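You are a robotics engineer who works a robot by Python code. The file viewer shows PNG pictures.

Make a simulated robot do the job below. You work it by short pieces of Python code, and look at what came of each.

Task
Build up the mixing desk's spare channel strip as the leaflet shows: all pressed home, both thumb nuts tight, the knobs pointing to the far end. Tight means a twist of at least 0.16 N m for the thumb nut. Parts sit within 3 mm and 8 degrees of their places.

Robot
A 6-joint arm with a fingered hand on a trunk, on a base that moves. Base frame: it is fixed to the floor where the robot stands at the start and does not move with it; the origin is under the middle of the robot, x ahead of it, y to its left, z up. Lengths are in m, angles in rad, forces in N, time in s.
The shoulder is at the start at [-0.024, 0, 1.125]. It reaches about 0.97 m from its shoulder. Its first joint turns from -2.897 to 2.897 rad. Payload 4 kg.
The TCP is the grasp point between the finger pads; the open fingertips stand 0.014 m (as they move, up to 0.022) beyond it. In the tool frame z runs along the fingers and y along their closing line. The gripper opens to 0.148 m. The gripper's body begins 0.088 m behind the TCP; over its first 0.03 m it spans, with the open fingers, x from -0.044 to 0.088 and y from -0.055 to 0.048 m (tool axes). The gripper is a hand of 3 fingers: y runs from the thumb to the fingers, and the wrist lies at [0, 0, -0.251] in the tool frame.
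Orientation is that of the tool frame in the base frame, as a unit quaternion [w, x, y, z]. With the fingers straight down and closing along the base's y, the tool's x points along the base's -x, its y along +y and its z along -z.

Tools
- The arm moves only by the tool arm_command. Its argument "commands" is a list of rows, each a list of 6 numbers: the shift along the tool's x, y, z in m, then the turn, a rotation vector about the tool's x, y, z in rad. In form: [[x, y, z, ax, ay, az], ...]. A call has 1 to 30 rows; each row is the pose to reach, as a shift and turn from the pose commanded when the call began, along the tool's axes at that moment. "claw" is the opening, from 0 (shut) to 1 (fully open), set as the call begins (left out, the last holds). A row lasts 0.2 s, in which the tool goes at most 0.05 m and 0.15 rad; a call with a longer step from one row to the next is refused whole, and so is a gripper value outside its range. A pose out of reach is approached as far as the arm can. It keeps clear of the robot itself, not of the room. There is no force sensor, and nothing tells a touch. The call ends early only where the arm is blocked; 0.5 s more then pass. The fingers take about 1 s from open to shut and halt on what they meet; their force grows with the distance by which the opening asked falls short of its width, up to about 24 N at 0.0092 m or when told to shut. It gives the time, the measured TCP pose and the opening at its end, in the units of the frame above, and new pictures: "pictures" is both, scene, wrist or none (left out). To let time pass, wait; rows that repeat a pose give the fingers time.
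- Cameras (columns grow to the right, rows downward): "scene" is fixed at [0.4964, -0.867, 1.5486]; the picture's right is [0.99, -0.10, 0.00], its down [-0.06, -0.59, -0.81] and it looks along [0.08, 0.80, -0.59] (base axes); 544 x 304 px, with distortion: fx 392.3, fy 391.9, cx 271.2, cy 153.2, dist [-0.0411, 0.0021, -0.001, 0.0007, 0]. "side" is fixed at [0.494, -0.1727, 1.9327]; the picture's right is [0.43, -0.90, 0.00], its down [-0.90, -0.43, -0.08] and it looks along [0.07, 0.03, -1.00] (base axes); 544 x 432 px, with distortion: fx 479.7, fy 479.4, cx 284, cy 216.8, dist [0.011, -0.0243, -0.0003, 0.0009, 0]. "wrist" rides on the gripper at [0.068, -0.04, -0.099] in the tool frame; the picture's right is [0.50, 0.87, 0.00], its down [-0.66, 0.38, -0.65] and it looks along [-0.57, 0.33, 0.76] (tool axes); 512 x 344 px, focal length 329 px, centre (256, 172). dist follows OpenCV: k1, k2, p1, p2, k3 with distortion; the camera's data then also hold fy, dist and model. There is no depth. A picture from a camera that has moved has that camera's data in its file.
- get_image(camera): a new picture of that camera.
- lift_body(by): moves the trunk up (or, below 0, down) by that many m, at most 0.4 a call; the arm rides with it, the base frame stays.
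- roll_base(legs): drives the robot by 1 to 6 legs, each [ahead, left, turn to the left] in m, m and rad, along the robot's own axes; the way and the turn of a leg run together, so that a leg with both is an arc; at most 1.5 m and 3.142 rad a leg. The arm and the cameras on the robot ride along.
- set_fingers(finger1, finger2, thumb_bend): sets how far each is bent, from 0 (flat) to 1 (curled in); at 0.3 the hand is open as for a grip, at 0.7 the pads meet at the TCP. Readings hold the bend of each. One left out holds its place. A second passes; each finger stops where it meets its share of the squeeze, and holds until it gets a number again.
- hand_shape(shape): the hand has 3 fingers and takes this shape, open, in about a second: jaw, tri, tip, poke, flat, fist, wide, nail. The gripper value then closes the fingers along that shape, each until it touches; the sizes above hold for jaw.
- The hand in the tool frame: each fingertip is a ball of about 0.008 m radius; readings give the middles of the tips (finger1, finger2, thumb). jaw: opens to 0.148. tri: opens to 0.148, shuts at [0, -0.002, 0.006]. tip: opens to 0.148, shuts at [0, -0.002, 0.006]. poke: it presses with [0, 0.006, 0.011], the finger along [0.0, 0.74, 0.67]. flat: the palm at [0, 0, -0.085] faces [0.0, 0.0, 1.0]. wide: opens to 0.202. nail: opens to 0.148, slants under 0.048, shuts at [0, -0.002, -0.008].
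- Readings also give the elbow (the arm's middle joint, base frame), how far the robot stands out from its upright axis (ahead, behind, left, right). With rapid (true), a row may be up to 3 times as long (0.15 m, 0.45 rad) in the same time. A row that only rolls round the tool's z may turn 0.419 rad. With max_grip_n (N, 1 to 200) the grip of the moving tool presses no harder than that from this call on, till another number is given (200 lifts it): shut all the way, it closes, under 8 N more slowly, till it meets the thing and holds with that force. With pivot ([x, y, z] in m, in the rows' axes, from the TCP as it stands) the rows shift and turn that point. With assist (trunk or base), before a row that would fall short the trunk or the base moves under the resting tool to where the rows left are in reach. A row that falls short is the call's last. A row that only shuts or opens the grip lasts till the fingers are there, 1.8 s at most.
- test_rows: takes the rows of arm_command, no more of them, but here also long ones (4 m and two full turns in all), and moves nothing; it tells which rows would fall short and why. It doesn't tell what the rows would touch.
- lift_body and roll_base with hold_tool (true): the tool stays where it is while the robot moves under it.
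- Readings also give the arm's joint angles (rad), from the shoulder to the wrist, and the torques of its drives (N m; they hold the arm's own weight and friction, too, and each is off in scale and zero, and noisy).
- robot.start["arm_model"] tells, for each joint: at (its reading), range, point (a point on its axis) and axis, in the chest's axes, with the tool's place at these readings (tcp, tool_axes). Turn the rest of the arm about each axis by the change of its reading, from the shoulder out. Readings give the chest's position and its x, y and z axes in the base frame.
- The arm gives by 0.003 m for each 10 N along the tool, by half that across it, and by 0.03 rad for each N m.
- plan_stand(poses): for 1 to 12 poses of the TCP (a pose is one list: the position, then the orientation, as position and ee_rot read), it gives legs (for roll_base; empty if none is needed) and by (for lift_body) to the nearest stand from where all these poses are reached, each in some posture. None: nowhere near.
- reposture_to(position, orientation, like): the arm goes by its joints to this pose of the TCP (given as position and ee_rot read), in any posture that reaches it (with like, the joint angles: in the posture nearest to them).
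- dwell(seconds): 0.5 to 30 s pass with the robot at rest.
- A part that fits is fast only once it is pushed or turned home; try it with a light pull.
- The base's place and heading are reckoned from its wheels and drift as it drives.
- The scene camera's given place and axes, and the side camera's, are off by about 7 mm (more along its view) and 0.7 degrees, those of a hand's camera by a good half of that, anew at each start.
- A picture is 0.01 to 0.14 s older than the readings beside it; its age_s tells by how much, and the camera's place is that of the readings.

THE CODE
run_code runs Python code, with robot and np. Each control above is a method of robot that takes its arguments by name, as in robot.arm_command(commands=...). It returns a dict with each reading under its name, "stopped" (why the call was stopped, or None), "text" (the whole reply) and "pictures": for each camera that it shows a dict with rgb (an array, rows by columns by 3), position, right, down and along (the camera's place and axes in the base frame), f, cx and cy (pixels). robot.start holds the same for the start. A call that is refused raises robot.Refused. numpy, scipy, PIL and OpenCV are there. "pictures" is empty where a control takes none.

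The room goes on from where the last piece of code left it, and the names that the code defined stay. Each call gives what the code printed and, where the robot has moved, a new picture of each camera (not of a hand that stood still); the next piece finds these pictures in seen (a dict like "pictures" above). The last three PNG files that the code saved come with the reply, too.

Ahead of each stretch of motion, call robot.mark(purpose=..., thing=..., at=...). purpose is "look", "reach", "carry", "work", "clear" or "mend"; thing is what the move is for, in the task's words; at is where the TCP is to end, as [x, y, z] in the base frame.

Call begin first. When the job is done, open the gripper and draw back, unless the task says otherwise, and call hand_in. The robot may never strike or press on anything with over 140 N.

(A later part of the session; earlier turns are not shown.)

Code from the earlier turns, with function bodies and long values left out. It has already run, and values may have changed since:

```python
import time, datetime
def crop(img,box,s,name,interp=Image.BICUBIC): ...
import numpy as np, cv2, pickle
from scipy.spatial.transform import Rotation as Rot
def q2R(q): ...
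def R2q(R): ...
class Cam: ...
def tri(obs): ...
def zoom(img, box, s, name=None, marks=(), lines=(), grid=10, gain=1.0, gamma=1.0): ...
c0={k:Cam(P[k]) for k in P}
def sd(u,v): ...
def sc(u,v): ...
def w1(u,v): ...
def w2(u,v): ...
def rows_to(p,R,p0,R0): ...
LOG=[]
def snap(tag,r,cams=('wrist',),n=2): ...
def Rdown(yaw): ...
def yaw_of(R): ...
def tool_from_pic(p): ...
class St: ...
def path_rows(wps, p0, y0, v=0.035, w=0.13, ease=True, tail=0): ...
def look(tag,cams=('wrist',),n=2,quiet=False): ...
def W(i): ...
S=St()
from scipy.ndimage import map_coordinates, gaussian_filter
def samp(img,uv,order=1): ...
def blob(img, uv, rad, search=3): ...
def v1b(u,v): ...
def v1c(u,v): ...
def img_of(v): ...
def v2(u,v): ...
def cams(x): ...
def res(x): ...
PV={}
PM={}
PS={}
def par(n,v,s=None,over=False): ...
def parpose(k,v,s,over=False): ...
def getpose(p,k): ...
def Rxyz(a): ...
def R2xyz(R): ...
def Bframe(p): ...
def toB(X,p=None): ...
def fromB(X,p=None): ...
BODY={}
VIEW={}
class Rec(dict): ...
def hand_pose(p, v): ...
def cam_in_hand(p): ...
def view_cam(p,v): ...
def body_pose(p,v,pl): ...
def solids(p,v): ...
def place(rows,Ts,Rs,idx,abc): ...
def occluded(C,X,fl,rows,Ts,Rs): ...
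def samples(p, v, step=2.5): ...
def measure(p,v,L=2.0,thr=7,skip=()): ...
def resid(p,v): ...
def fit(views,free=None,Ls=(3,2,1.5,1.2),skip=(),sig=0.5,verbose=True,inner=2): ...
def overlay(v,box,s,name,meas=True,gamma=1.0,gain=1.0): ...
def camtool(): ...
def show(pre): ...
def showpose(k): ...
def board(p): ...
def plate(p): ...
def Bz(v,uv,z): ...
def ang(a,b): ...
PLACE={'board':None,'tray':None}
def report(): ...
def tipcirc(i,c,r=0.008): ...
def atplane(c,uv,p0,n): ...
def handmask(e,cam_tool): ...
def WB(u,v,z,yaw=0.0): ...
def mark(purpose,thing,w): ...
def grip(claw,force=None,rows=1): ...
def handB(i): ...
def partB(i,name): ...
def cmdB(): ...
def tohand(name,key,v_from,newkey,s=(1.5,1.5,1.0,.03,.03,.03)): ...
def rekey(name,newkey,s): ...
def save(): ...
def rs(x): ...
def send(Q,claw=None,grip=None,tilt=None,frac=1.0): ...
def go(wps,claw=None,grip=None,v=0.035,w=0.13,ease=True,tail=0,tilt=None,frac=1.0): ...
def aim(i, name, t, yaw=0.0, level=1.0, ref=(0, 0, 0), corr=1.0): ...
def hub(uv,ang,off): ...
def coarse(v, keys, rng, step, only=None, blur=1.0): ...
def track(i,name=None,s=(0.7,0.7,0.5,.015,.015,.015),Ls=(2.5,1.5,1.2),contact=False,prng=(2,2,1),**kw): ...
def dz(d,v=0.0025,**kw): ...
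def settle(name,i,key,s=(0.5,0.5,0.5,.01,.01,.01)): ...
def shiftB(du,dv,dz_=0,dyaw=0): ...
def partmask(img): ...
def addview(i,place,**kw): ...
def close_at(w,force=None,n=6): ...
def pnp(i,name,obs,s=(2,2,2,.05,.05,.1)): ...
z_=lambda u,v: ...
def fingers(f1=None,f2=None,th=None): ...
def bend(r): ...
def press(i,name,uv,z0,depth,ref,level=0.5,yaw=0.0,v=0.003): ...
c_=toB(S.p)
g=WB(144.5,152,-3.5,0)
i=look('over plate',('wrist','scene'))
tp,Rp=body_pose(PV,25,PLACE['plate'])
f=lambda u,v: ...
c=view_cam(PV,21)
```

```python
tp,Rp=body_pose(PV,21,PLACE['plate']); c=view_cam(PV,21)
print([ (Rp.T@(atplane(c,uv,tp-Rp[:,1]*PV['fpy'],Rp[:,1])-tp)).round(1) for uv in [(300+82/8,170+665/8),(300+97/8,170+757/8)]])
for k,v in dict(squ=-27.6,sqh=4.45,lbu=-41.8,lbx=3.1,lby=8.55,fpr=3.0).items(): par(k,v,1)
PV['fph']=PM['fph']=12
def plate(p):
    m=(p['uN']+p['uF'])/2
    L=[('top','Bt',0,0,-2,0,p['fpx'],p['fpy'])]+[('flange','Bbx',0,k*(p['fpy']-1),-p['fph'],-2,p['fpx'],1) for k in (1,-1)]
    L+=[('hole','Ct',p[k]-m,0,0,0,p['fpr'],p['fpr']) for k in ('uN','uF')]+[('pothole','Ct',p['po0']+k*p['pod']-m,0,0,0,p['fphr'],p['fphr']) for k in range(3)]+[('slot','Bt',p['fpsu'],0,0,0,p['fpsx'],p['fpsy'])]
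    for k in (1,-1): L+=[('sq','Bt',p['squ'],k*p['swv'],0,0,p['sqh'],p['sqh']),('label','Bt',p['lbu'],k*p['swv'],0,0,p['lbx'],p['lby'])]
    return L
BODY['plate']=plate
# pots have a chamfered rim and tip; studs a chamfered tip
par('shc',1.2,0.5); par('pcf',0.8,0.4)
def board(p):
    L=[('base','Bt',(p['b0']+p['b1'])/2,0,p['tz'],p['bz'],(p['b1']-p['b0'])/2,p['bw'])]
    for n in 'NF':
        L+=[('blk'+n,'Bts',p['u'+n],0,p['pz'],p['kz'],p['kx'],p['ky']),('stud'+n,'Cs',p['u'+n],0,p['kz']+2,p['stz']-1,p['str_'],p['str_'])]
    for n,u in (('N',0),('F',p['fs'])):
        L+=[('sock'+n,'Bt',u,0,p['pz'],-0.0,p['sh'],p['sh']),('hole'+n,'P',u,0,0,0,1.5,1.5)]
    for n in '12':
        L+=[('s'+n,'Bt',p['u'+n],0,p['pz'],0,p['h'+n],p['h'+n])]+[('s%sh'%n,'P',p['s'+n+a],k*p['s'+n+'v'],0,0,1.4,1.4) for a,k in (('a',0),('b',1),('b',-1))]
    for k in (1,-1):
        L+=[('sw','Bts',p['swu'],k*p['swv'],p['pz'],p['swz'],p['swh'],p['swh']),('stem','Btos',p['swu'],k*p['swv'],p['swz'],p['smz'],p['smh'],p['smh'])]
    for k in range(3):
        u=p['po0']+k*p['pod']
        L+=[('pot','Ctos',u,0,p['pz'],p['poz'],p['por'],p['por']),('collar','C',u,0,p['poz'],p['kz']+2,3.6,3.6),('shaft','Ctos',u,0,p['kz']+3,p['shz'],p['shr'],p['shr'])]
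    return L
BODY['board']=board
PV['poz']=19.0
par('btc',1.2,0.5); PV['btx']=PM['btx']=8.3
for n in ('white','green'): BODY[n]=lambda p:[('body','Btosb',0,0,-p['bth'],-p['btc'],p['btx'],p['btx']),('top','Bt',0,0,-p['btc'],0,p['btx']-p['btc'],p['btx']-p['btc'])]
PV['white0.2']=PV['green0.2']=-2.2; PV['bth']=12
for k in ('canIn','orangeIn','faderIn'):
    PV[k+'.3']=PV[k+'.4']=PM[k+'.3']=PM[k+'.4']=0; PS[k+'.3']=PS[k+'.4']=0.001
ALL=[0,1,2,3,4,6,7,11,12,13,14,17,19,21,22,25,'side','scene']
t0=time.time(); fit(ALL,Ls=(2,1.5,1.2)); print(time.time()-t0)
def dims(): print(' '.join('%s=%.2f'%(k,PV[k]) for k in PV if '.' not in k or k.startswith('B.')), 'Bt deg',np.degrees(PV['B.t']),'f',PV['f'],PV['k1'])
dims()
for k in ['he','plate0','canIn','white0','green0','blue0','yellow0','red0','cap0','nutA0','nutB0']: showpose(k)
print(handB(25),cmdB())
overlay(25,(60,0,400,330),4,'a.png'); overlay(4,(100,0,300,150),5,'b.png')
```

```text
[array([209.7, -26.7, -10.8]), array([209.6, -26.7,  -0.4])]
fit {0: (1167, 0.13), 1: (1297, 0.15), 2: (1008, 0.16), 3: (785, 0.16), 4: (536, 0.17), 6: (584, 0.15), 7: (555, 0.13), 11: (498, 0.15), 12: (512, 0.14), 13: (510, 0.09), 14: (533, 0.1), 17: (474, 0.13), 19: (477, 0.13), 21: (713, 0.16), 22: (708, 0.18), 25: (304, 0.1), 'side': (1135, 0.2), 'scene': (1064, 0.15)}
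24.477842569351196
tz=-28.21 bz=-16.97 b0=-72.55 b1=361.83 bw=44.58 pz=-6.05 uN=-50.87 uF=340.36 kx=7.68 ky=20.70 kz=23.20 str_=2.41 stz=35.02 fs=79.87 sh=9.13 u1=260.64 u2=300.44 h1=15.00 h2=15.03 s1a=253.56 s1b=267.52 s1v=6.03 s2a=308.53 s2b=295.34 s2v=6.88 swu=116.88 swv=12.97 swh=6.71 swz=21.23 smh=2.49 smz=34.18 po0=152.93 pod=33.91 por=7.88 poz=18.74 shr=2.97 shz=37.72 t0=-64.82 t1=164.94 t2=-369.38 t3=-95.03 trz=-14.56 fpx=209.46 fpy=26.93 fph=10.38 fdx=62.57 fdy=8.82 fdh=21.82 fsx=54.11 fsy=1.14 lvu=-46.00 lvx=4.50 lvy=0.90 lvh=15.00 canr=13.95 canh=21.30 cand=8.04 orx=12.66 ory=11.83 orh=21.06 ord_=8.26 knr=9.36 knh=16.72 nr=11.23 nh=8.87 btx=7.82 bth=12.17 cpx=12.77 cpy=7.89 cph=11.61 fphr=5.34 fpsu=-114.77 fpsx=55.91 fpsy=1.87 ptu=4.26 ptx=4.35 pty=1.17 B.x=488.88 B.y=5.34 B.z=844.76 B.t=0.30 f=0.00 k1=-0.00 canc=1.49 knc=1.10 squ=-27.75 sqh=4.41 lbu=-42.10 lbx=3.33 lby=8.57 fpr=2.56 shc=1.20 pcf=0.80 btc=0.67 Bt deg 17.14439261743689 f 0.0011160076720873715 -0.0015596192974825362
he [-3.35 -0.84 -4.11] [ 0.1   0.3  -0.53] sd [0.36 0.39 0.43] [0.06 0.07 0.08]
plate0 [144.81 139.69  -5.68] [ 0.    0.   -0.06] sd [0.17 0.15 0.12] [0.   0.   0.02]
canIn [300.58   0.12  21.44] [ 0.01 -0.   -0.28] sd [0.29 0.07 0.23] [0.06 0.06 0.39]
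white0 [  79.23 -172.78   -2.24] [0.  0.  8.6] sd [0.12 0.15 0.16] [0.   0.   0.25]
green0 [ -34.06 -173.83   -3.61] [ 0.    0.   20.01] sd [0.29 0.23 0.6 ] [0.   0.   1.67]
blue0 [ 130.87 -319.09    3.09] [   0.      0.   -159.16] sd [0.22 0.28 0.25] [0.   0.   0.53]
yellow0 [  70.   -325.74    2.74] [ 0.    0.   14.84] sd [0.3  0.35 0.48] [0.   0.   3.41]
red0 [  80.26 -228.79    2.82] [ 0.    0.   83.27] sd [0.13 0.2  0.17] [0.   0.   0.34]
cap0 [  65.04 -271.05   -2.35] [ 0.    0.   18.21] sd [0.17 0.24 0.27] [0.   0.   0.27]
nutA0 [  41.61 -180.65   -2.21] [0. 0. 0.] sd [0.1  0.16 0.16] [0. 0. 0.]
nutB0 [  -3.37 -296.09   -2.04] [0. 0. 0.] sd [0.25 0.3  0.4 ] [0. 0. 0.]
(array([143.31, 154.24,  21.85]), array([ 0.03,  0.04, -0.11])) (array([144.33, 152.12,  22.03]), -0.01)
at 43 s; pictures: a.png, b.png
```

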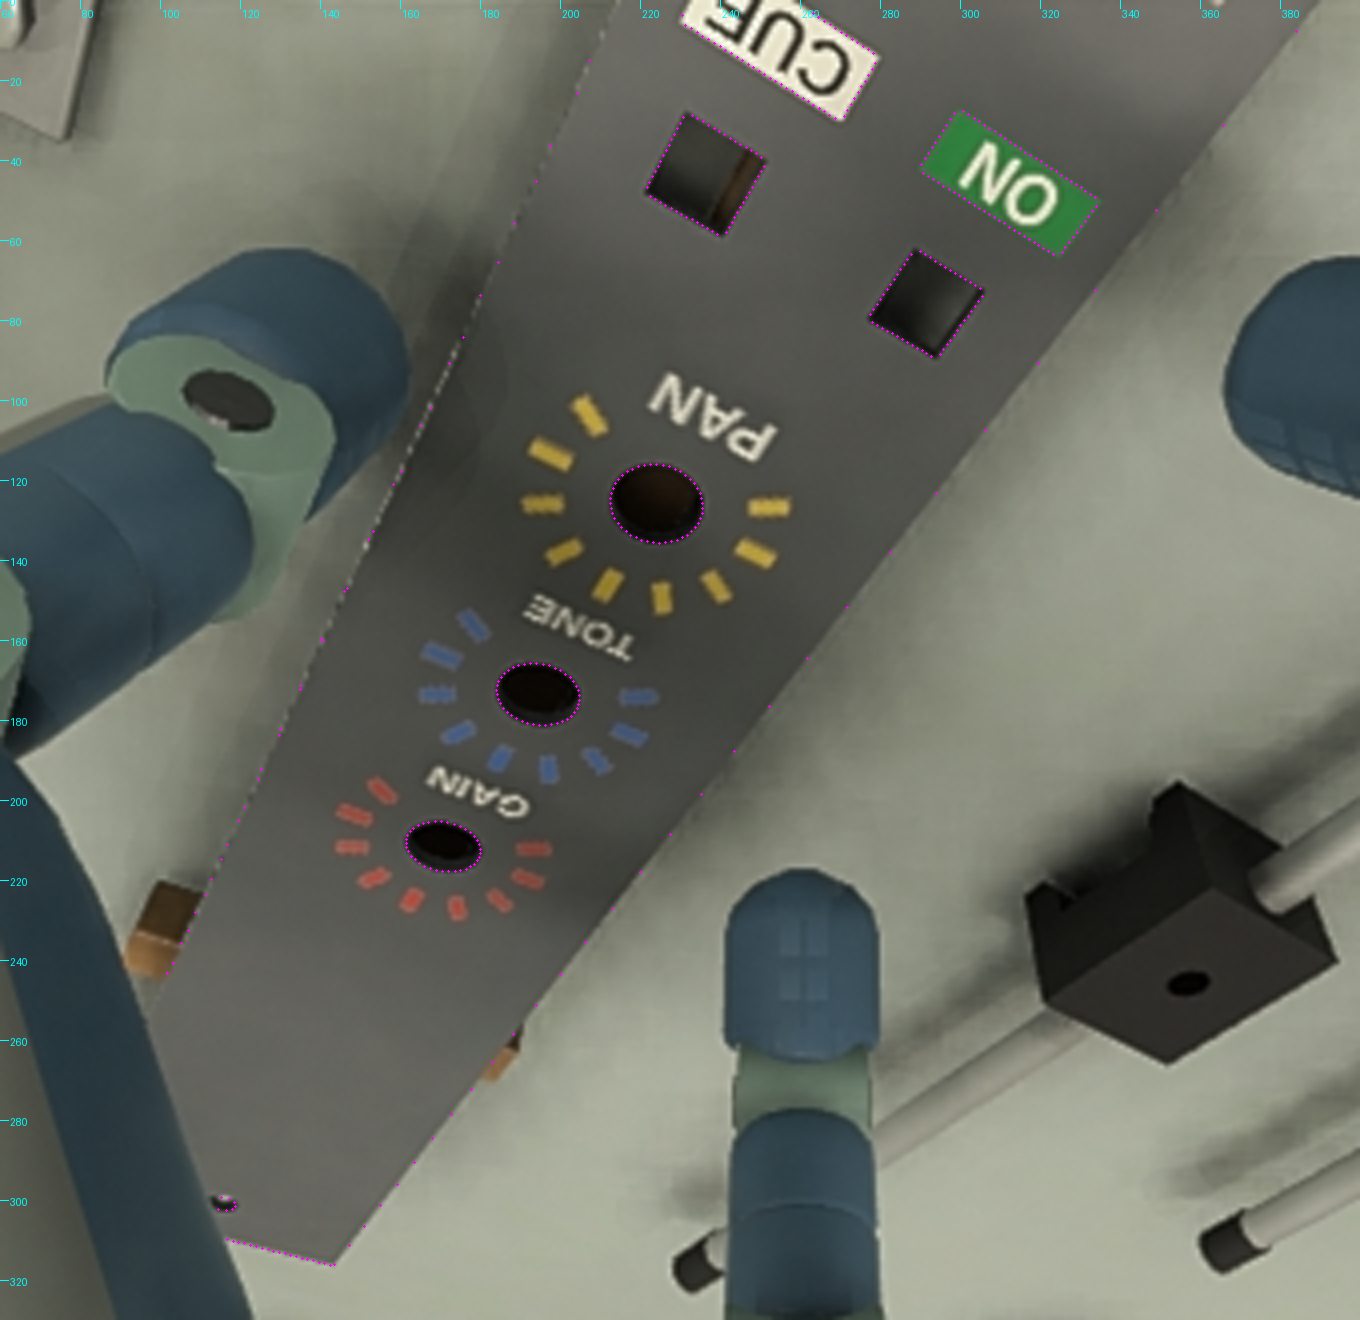

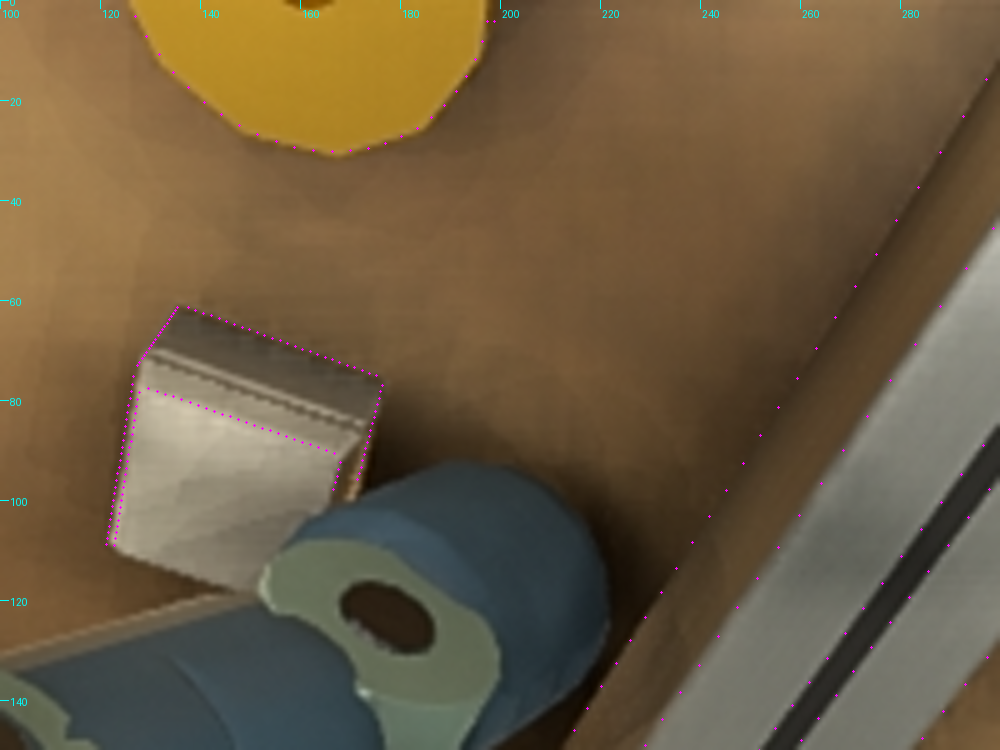

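```python
go([WB(145.3,150.8,0,0),WB(145.3,149.0,-6,0)],v=0.014)
i=look('at plate'); track(i)
fingers(th=0.62)
i=look('plate gripped')
tohand('plate',PLACE['plate'],i-1,'plH'); PV['plH.1']+=2
track(i,'plate',s=(2,3,1,.03,.01,.02),prng=(2,4,1))
overlay(i,(0,0,512,344),3,'a.png')
```

```text
#26 at plate cmd [0.5838 0.1906 0.8388] 17.14 | pic-cmd mm [-0.08  1.73  0.41] rot deg [-0.    0.14 -0.08] | read-pic [ 1.48 -0.38  0.13]
   w 0.0899 [0.46, 0.46, 0.46] [[0.046, 0.0265, 0.0055], [-0.0457, 0.027, 0.0063], [-0.0001, -0.0534, 0.0065]] q [-0.414, 0.606, 0.0, 1.939, -0.112, 0.482, -1.354] tq [-0.91, -18.66, 0.21, -3.86, -0.03, -0.07, 0.06] chest [0.1265, 0.0012, 1.1286]
fit {26: (324, 0.09)}
cmd (array([145.3, 149. ,  -6. ]), 0.0) hand (array([146.04, 149.38,  -5.14]), array([ 0.11,  0.11, -0.07])) sd [0.03 0.04 0.08]
#27 plate gripped cmd [0.5838 0.1906 0.8388] 17.14 | pic-cmd mm [-0.29  1.36  1.65] rot deg [-0.15  0.16 -0.1 ] | read-pic [ 1.7  -0.12 -0.71]
   w 0.065 [0.44, 0.44, 0.59] [[0.046, 0.0309, 0.0063], [-0.0462, 0.0314, 0.0064], [-0.0001, -0.0339, 0.0092]] q [-0.415, 0.604, 0.0, 1.939, -0.117, 0.482, -1.347] tq [-0.32, -17.07, -0.05, -3.77, 0.01, -0.07, -0.02] chest [0.1264, 0.0012, 1.1286]
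fit {27: (116, 0.09)}
cmd (array([145.3, 149. ,  -6. ]), 0.0) hand (array([145.76, 149.54,  -5.35]), array([-0.02,  0.08, -0.06])) sd [0.7 0.7 0.7]
plate_27 [-1.02 -3.4  -0.96] [-0.64 -0.57 -0.21] sd [0.09 0.14 0.2 ] [0.64 0.19 0.19]
plate in B (array([144.74, 146.14,  -6.31]), array([-0.66, -0.5 , -0.27]))
at 45 s; pictures: scene, wrist, side, a.png
```

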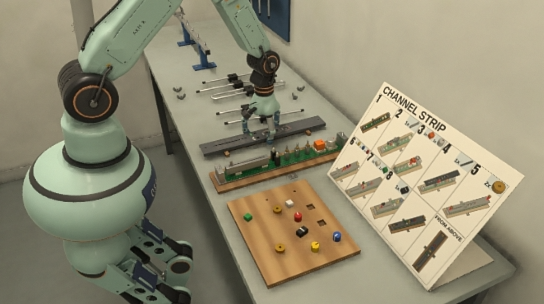

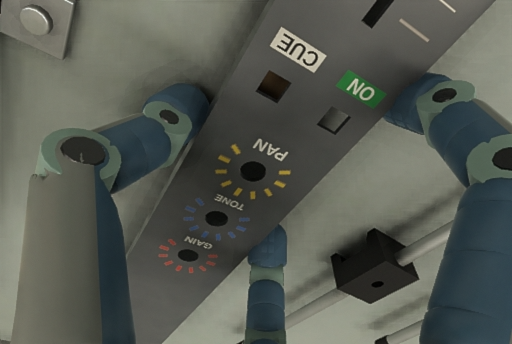

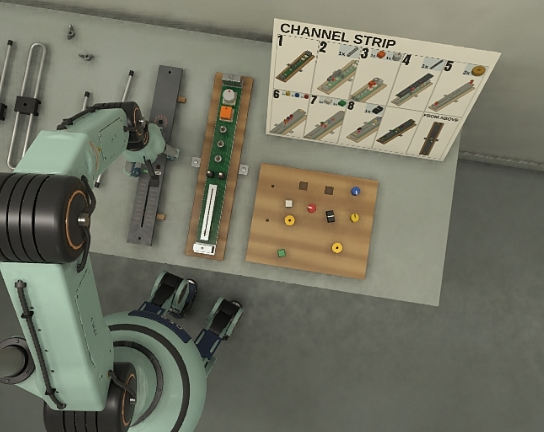

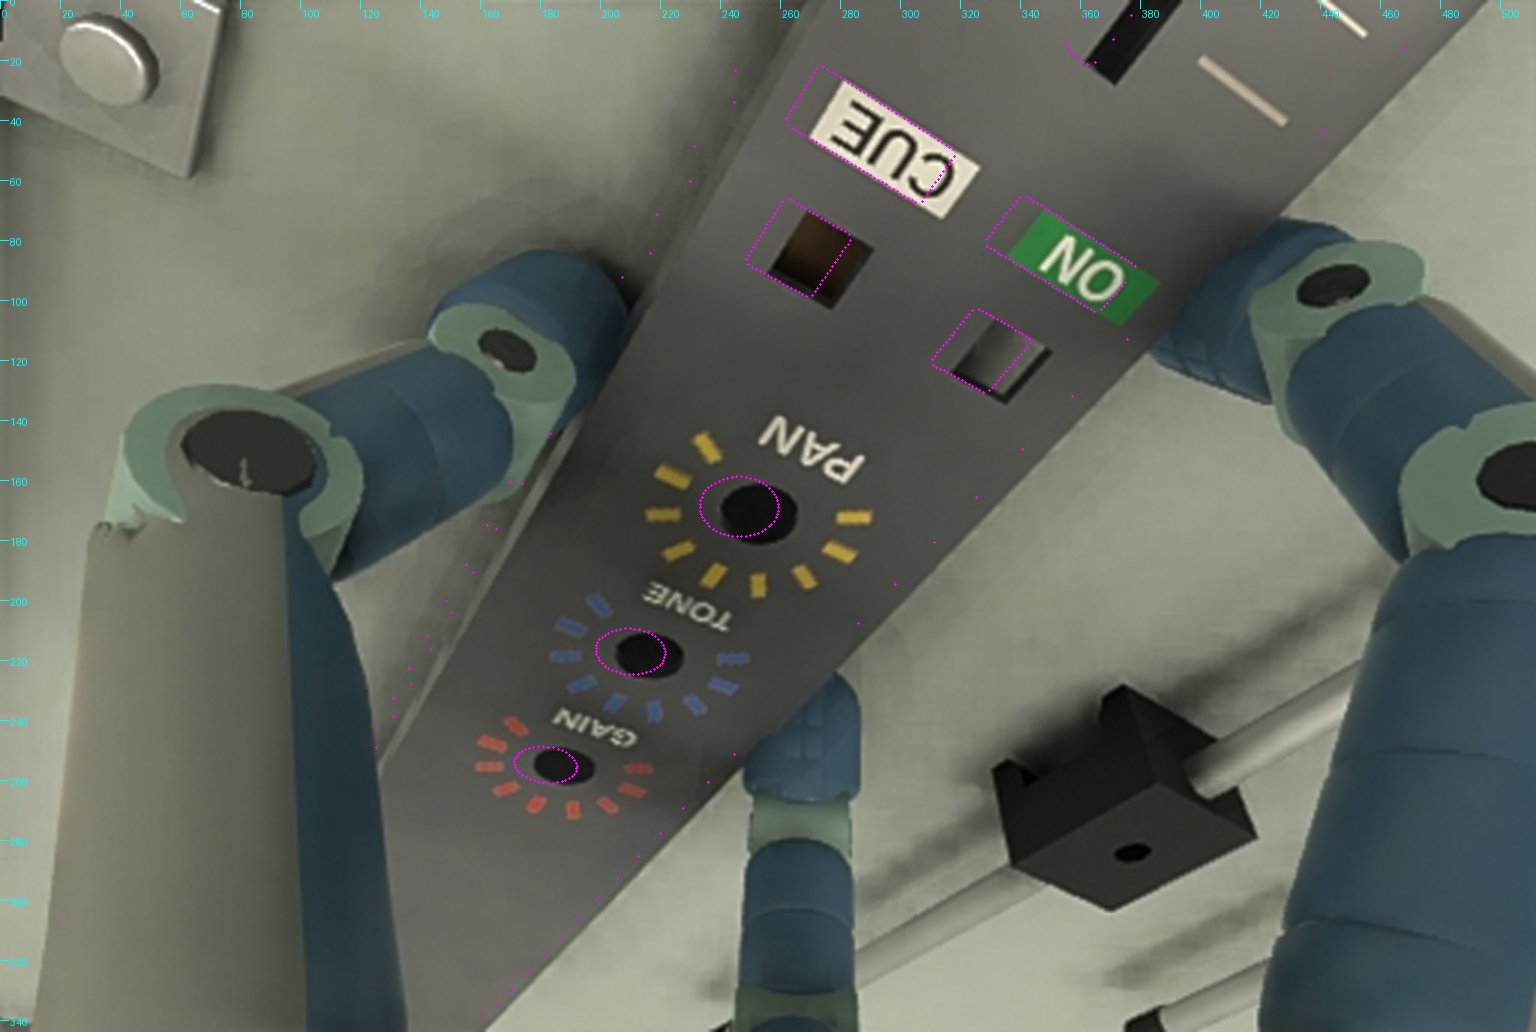

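```python
k=PLACE['plate'][0]
for j in (3,4,5): PV[k+'.%d'%j]=PM[k+'.%d'%j]=0
PV[k+'.1']+=3; PM[k+'.1']=PV[k+'.1']; PV[k+'.2']=PM[k+'.2']=-0.3
print(coarse(27,[k+'.0',k+'.1'],(2,3),(.25,.25),only='plate'))
fit([27],free=lambda n:n.startswith(k+'.'),Ls=(3,2,1.5,1.2)); showpose(k); print(partB(27,'plate'))
overlay(27,(100,0,500,344),3,'a.png')
```

```text
[-0.5  -0.25]
fit {27: (312, 0.09)}
plate_27 [-1.08 -0.36 -1.07] [-0.   -0.04 -0.02] sd [0.05 0.04 0.1 ] [0.15 0.06 0.03]
(array([144.68, 149.18,  -6.42]), array([-0.02,  0.03, -0.08]))
at 45 s; pictures: a.png
```

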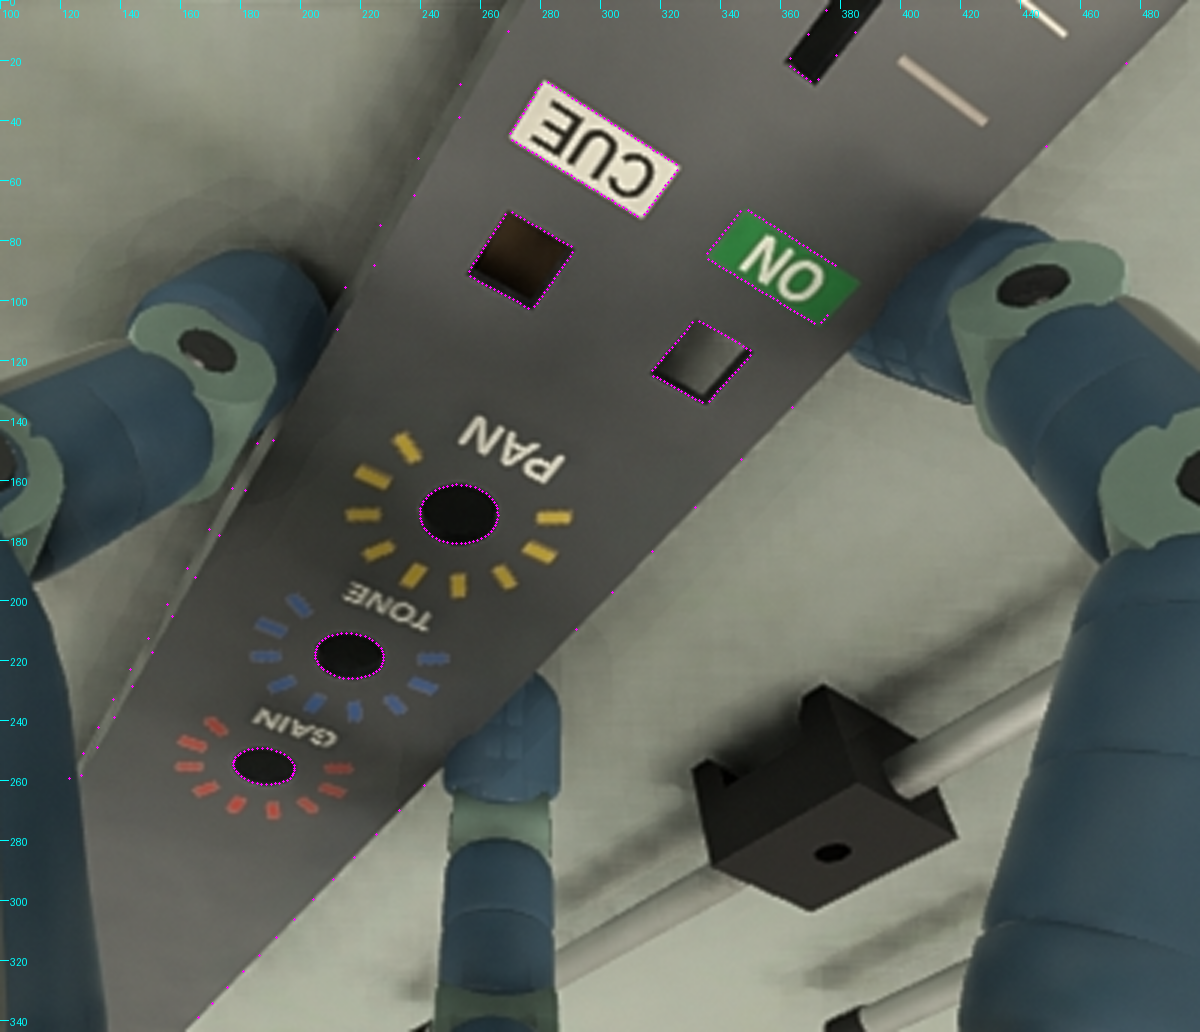

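```python
mark('carry','faceplate',WB(145.8,0.4,26.5))
send(np.vstack([[list(S.p)+[S.yaw]],path_rows([shiftB(0,0,18)],S.p,S.yaw,v=0.008)]))
i=look('plate lifted',('wrist','scene'))
track(i,'plate',s=(2,3,2,.06,.03,.03),prng=(2,4,3))
overlay(i,(0,0,512,344),3,'a.png')
```

```text
#28 plate lifted cmd [0.5838 0.1906 0.8568] 17.14 | pic-cmd mm [-0.46  1.2   0.45] rot deg [-0.02  0.18 -0.08] | read-pic [ 2.06 -0.95 -0.91]
   w 0.0651 [0.44, 0.44, 0.59] [[0.046, 0.0309, 0.0063], [-0.0462, 0.0314, 0.0064], [-0.0001, -0.0339, 0.0092]] q [-0.415, 0.565, 0.0, 1.946, -0.105, 0.513, -1.36] tq [-1.4, -18.81, 0.13, -5.05, 0.02, 0.07, 0.07] chest [0.1265, 0.0012, 1.1286]
fit {28: (305, 0.1)}
cmd (array([145.3, 149. ,  12. ]), 0.0) hand (array([145.68, 148.88,  12.17]), array([-0.04,  0.08, -0.05])) sd [0.68 0.43 0.65]
plate_28 [-1.07 -0.69 -1.82] [ 1.38 -0.07 -0.05] sd [0.05 0.04 0.1 ] [0.16 0.07 0.04]
plate in B (array([144.61, 148.19,  10.36]), array([ 1.34,  0.  , -0.09]))
at 46 s; pictures: scene, wrist, side, a.png
```

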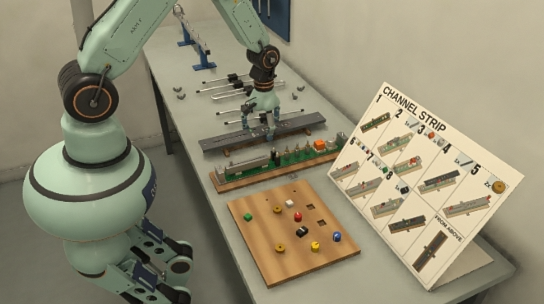

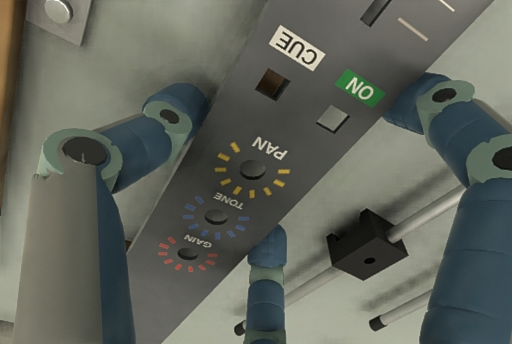

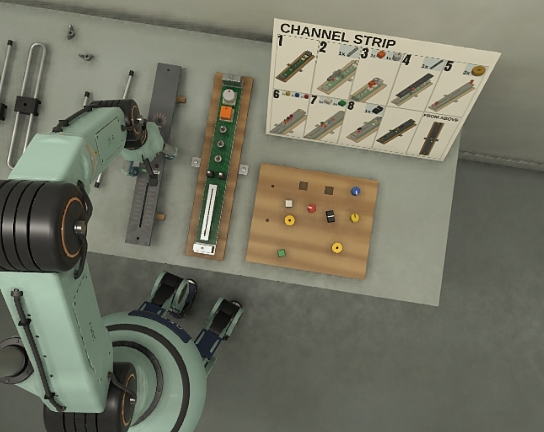

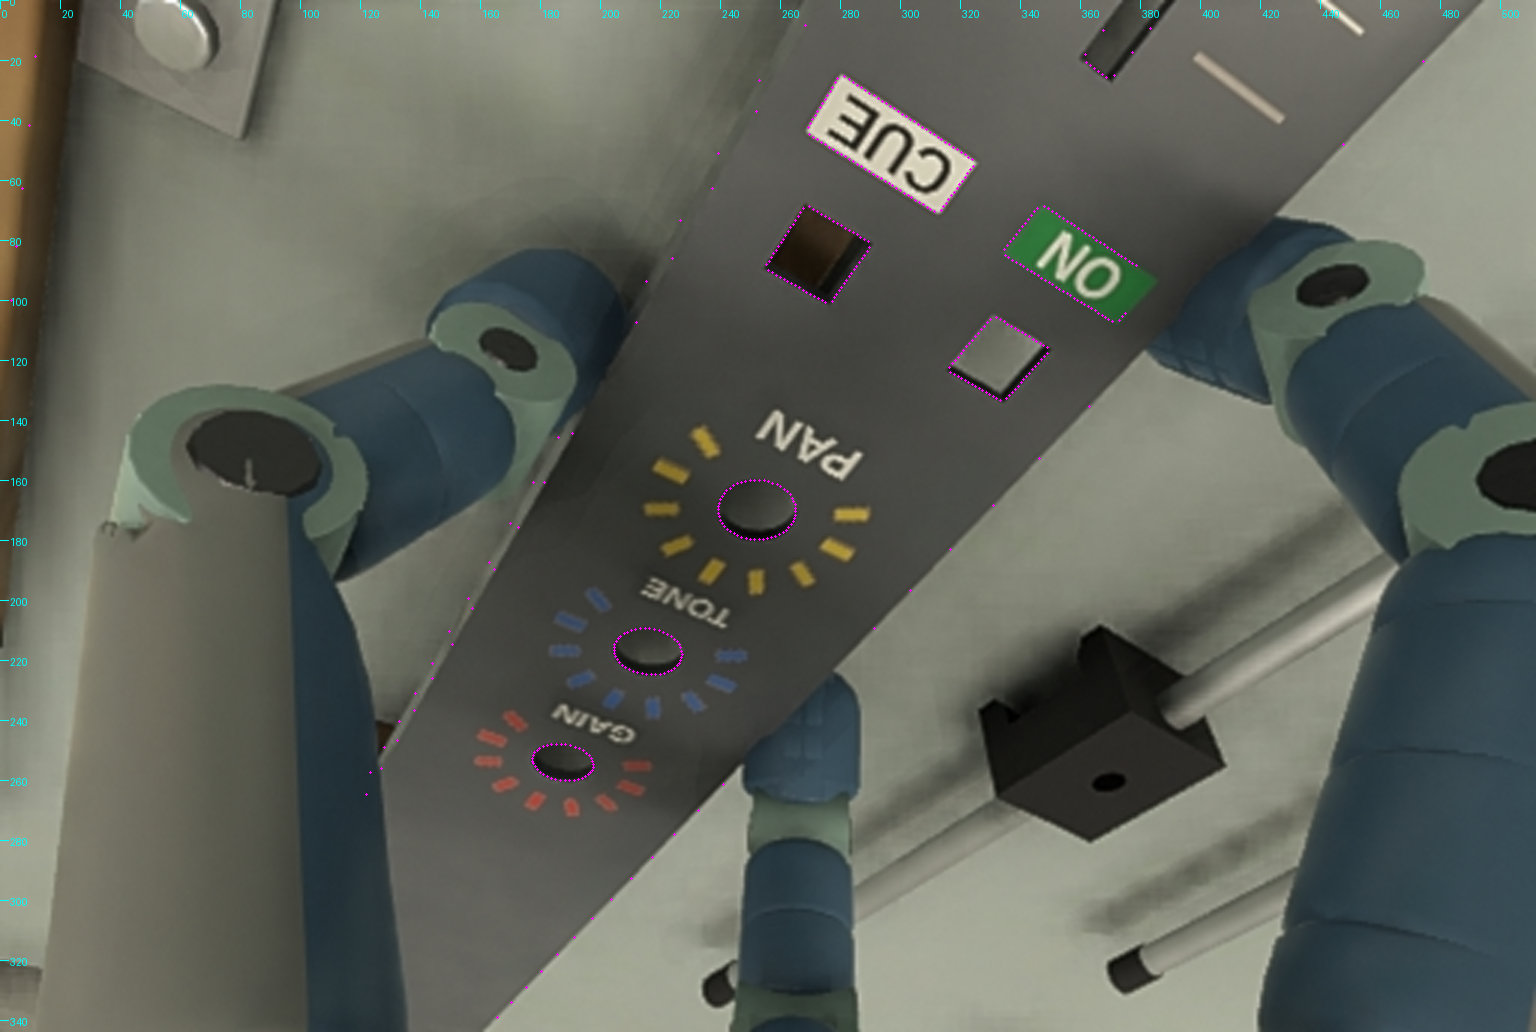

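```python
for k,v in dict(eu=144.8,ex=10,ev=68,ez=-25.5,ehv=57,ehr=4.5,ehz=-22.5).items(): par(k,v,2)
c3=view_cam(PV,3); c4=view_cam(PV,4); c11=view_cam(PV,11)
print([tri(o)[0].round(1) for o in ([(c4,(876/3,680/3)),(c11,(1035/3,794/3)),(view_cam(PV,2),(180+373/4,561/4))],[(c11,(943/3,822/3)),(view_cam(PV,2),(180+333/4,621/4))],[(c4,(884/3,738/3)),(c11,(1005/3,838/3)),(view_cam(PV,2),(180+384/4,611/4))])])
_board=board
def board2(p):
    L=_board(p)
    for k in (1,-1):
        L+=[('ear','Bto',p['eu'],k*(p['ev']+p['bw']-3)/2,p['tz'],p['ez'],p['ex'],(p['ev']-p['bw']+3)/2),('earhead','Ctob',p['eu'],k*p['ehv'],p['ez'],p['ehz'],p['ehr'],p['ehr'])]
    return L
BODY['board']=board2
h=getpose(PV,PLACE['plate'][0]); um=(PV['uN']+PV['uF'])/2
T=Rot.from_rotvec(-h[3]*np.array([np.cos(PV['B.t']),np.sin(PV['B.t']),0])).as_matrix()
go([shiftB(0,0,55),WB(um-h[0],-h[1],67,0.05),WB(um-h[0],-h[1],46.3,0.05)],v=0.025,tilt=T,frac=0.6)
i=look('plate hover',('wrist','scene','side'),3)
track(i,'plate',s=(1,1,1,.02,.01,.01))
overlay(i,(0,0,512,344),3,'a.png'); overlay(11,(290,240,380,310),8,'b.png')
```

```text
[array([133.4, -66.4, -27.3]), array([156.4, -66.8, -27. ]), array([145. , -56.8, -24. ])]
#29 plate hover cmd [0.628  0.049  0.8911] 17.19 | pic-cmd mm [-1.4  -0.5  -0.26] rot deg [ 0.03  0.01 -0.1 ] | read-pic [ 2.19 -0.08 -0.7 ]
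   w 0.0651 [0.44, 0.44, 0.59] [[0.046, 0.0309, 0.0063], [-0.0462, 0.0314, 0.0064], [-0.0001, -0.0339, 0.0092]] q [-0.112, 0.49, 0.0, 1.929, -0.066, 0.586, -1.698] tq [-0.24, -18.97, 0.18, -5.29, -0.08, -0.07, 0.07] chest [0.1265, 0.0012, 1.1286]
fit {29: (354, 0.11)}
cmd (array([145.82,   0.69,  46.3 ]), 0.05) hand (array([144.58,   0.73,  45.88]), array([-1.38,  0.16, -0.13])) sd [0.32 0.25 0.5 ]
plate_29 [-1.05 -0.76 -1.84] [ 1.5  -0.05 -0.06] sd [0.04 0.04 0.09] [0.16 0.07 0.03]
plate in B (array([143.53,  -0.07,  44.06]), array([ 0.12,  0.1 , -0.19]))
at 49 s; pictures: scene, wrist, side, a.png, b.png
```

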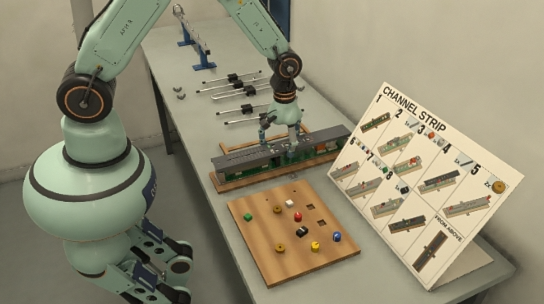

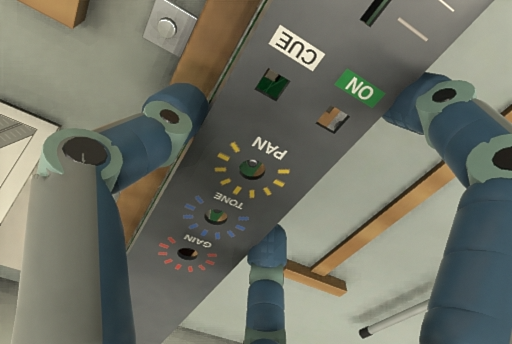

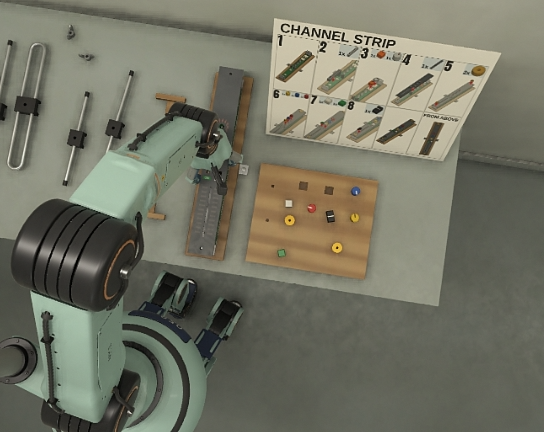

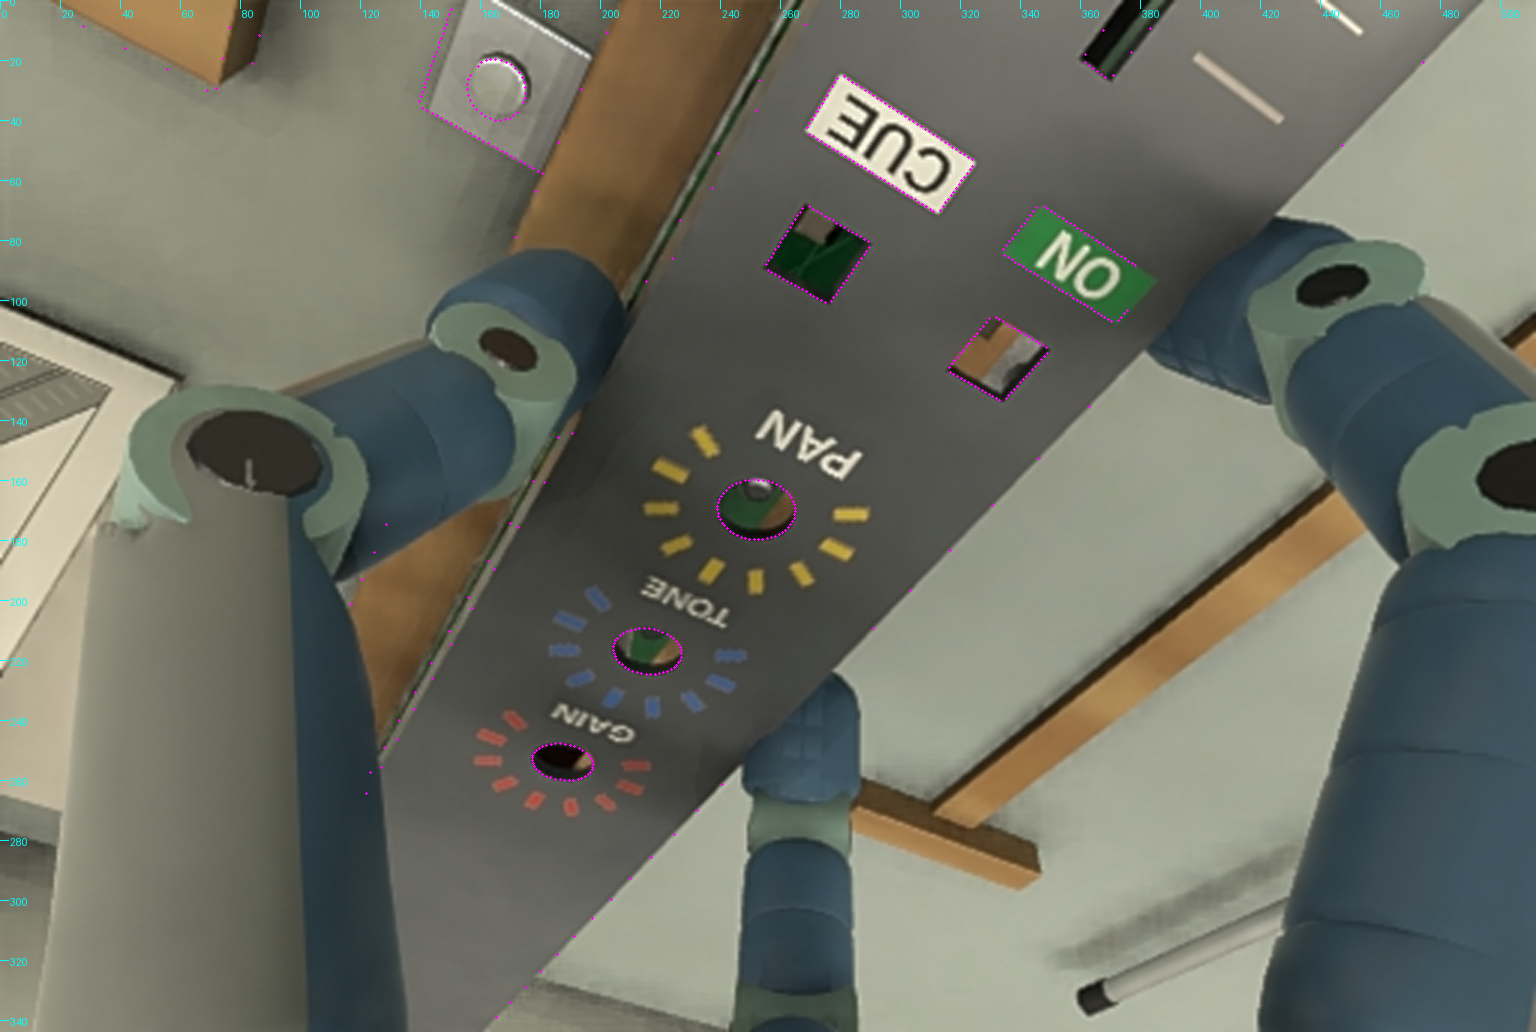

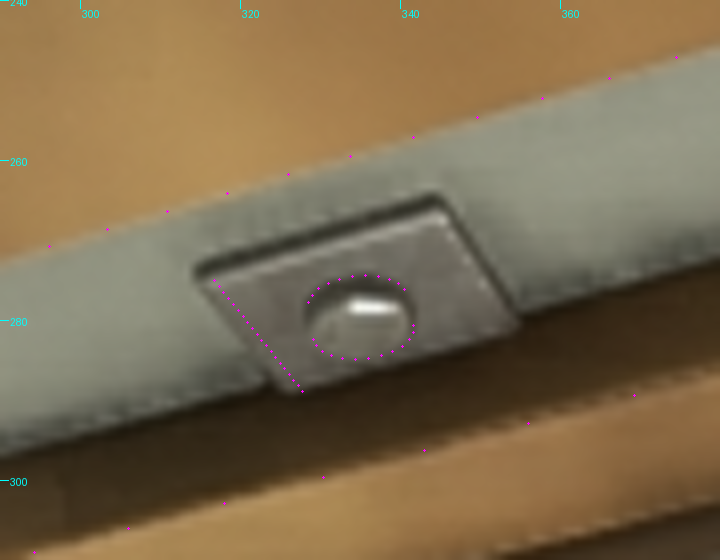

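```python
lib8=open('/workdir/lib8.py').read(); s_=lib8[:lib8.index('def partmask')].replace("n=int(np.clip(L*k,2,45))","n=int(np.clip(L*k*(0.5 if L>60 else 1),2,130))"); exec(s_)
open('/workdir/lib9.py','w').write(s_)
PV['ex']=PM['ex']=11.3; PV['ev']=PM['ev']=66.6; PV['ez']=PM['ez']=-26.3; PV['ehz']=PM['ehz']=-23.3; PV['ehr']=4.7
fit([1,2,3,4,11,12,25,26],free=lambda k:k in('eu','ex','ev','ez','ehv','ehr','ehz') or k.startswith(('V25','V26')),Ls=(2,1.5,1.2)); show(['e'])
def armmask(img,ref):
    # robot pixels in a fixed camera: mint/black/blue blobs that differ from a picture without the arm
    d=np.abs(gaussian_filter(img-ref,(1,1,0))).sum(2)>25
    return d
def fixedview(i,cam,polys):
    nm='%s%d'%(cam,i); img=LOG[i]['pics'][cam]['rgb']; m=np.zeros(img.shape[:2],np.uint8)
    for p_ in polys: cv2.fillPoly(m,[np.array(p_,np.int32)],1)
    if cam=='scene': m|=VIEW['scene']['mask']
    VIEW[nm]=dict(kind=cam,cam=c0[cam],img=img,place=VIEW[i]['place'],mask=m,hand=i,w=1.0); return nm
SM=[[(0,150),(170,95),(225,103),(243,160),(232,200),(190,195),(150,240),(150,432),(0,432)]]
CM=[[(245,0),(315,0),(310,165),(280,165),(250,150)]]
a_,b_=fixedview(29,'side',SM),fixedview(29,'scene',CM)
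fr=lambda k:k.startswith(('V29.','plate_29'))
coarse(29,['V29.%d'%k for k in range(3)],(2,2,2),(.25,.25,.5),only=('board','tray'))
fit([29],free=fr,Ls=(2,1.5,1.2)); print('wrist only',handB(29),partB(29,'plate'))
fit([29,a_,b_],free=fr,Ls=(1.5,1.2)); print('all',handB(29),partB(29,'plate'),cmdB()); showpose('V29')
overlay(29,(0,0,400,260),4,'a.png'); overlay(a_,(170,55,270,270),6,'b.png'); overlay(b_,(200,110,370,200),8,'c.png')
```

```text
fit {1: (1207, 0.15), 2: (1015, 0.15), 3: (879, 0.16), 4: (708, 0.18), 11: (593, 0.14), 12: (609, 0.14), 25: (460, 0.1), 26: (459, 0.1)}
eu=144.96(0.08) ex=11.51(0.09) ev=66.89(0.27) ez=-25.65(0.13) ehv=56.81(0.09) ehr=4.60(0.06) ehz=-22.82(0.15)
fit {29: (483, 0.1)}
wrist only (array([145.68,   0.6 ,  46.09]), array([-1.43,  0.  , -0.02])) (array([144.62,  -0.21,  44.29]), array([ 0.01, -0.03, -0.07]))
fit {29: (483, 0.1), 'side29': (412, 0.24), 'scene29': (463, 0.15)}
all (array([145.58,   0.62,  46.06]), array([-1.43, -0.09, -0.02])) (array([144.54,  -0.18,  44.23]), array([ 0.05, -0.14, -0.07])) (array([145.82,   0.69,  46.3 ]), 0.05)
V29 [-0.05  0.14  0.06] [-0.03 -0.1  -0.03] sd [0.15 0.14 0.26] [0.12 0.1  0.05]
at 49 s; pictures: a.png, b.png, c.png
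```

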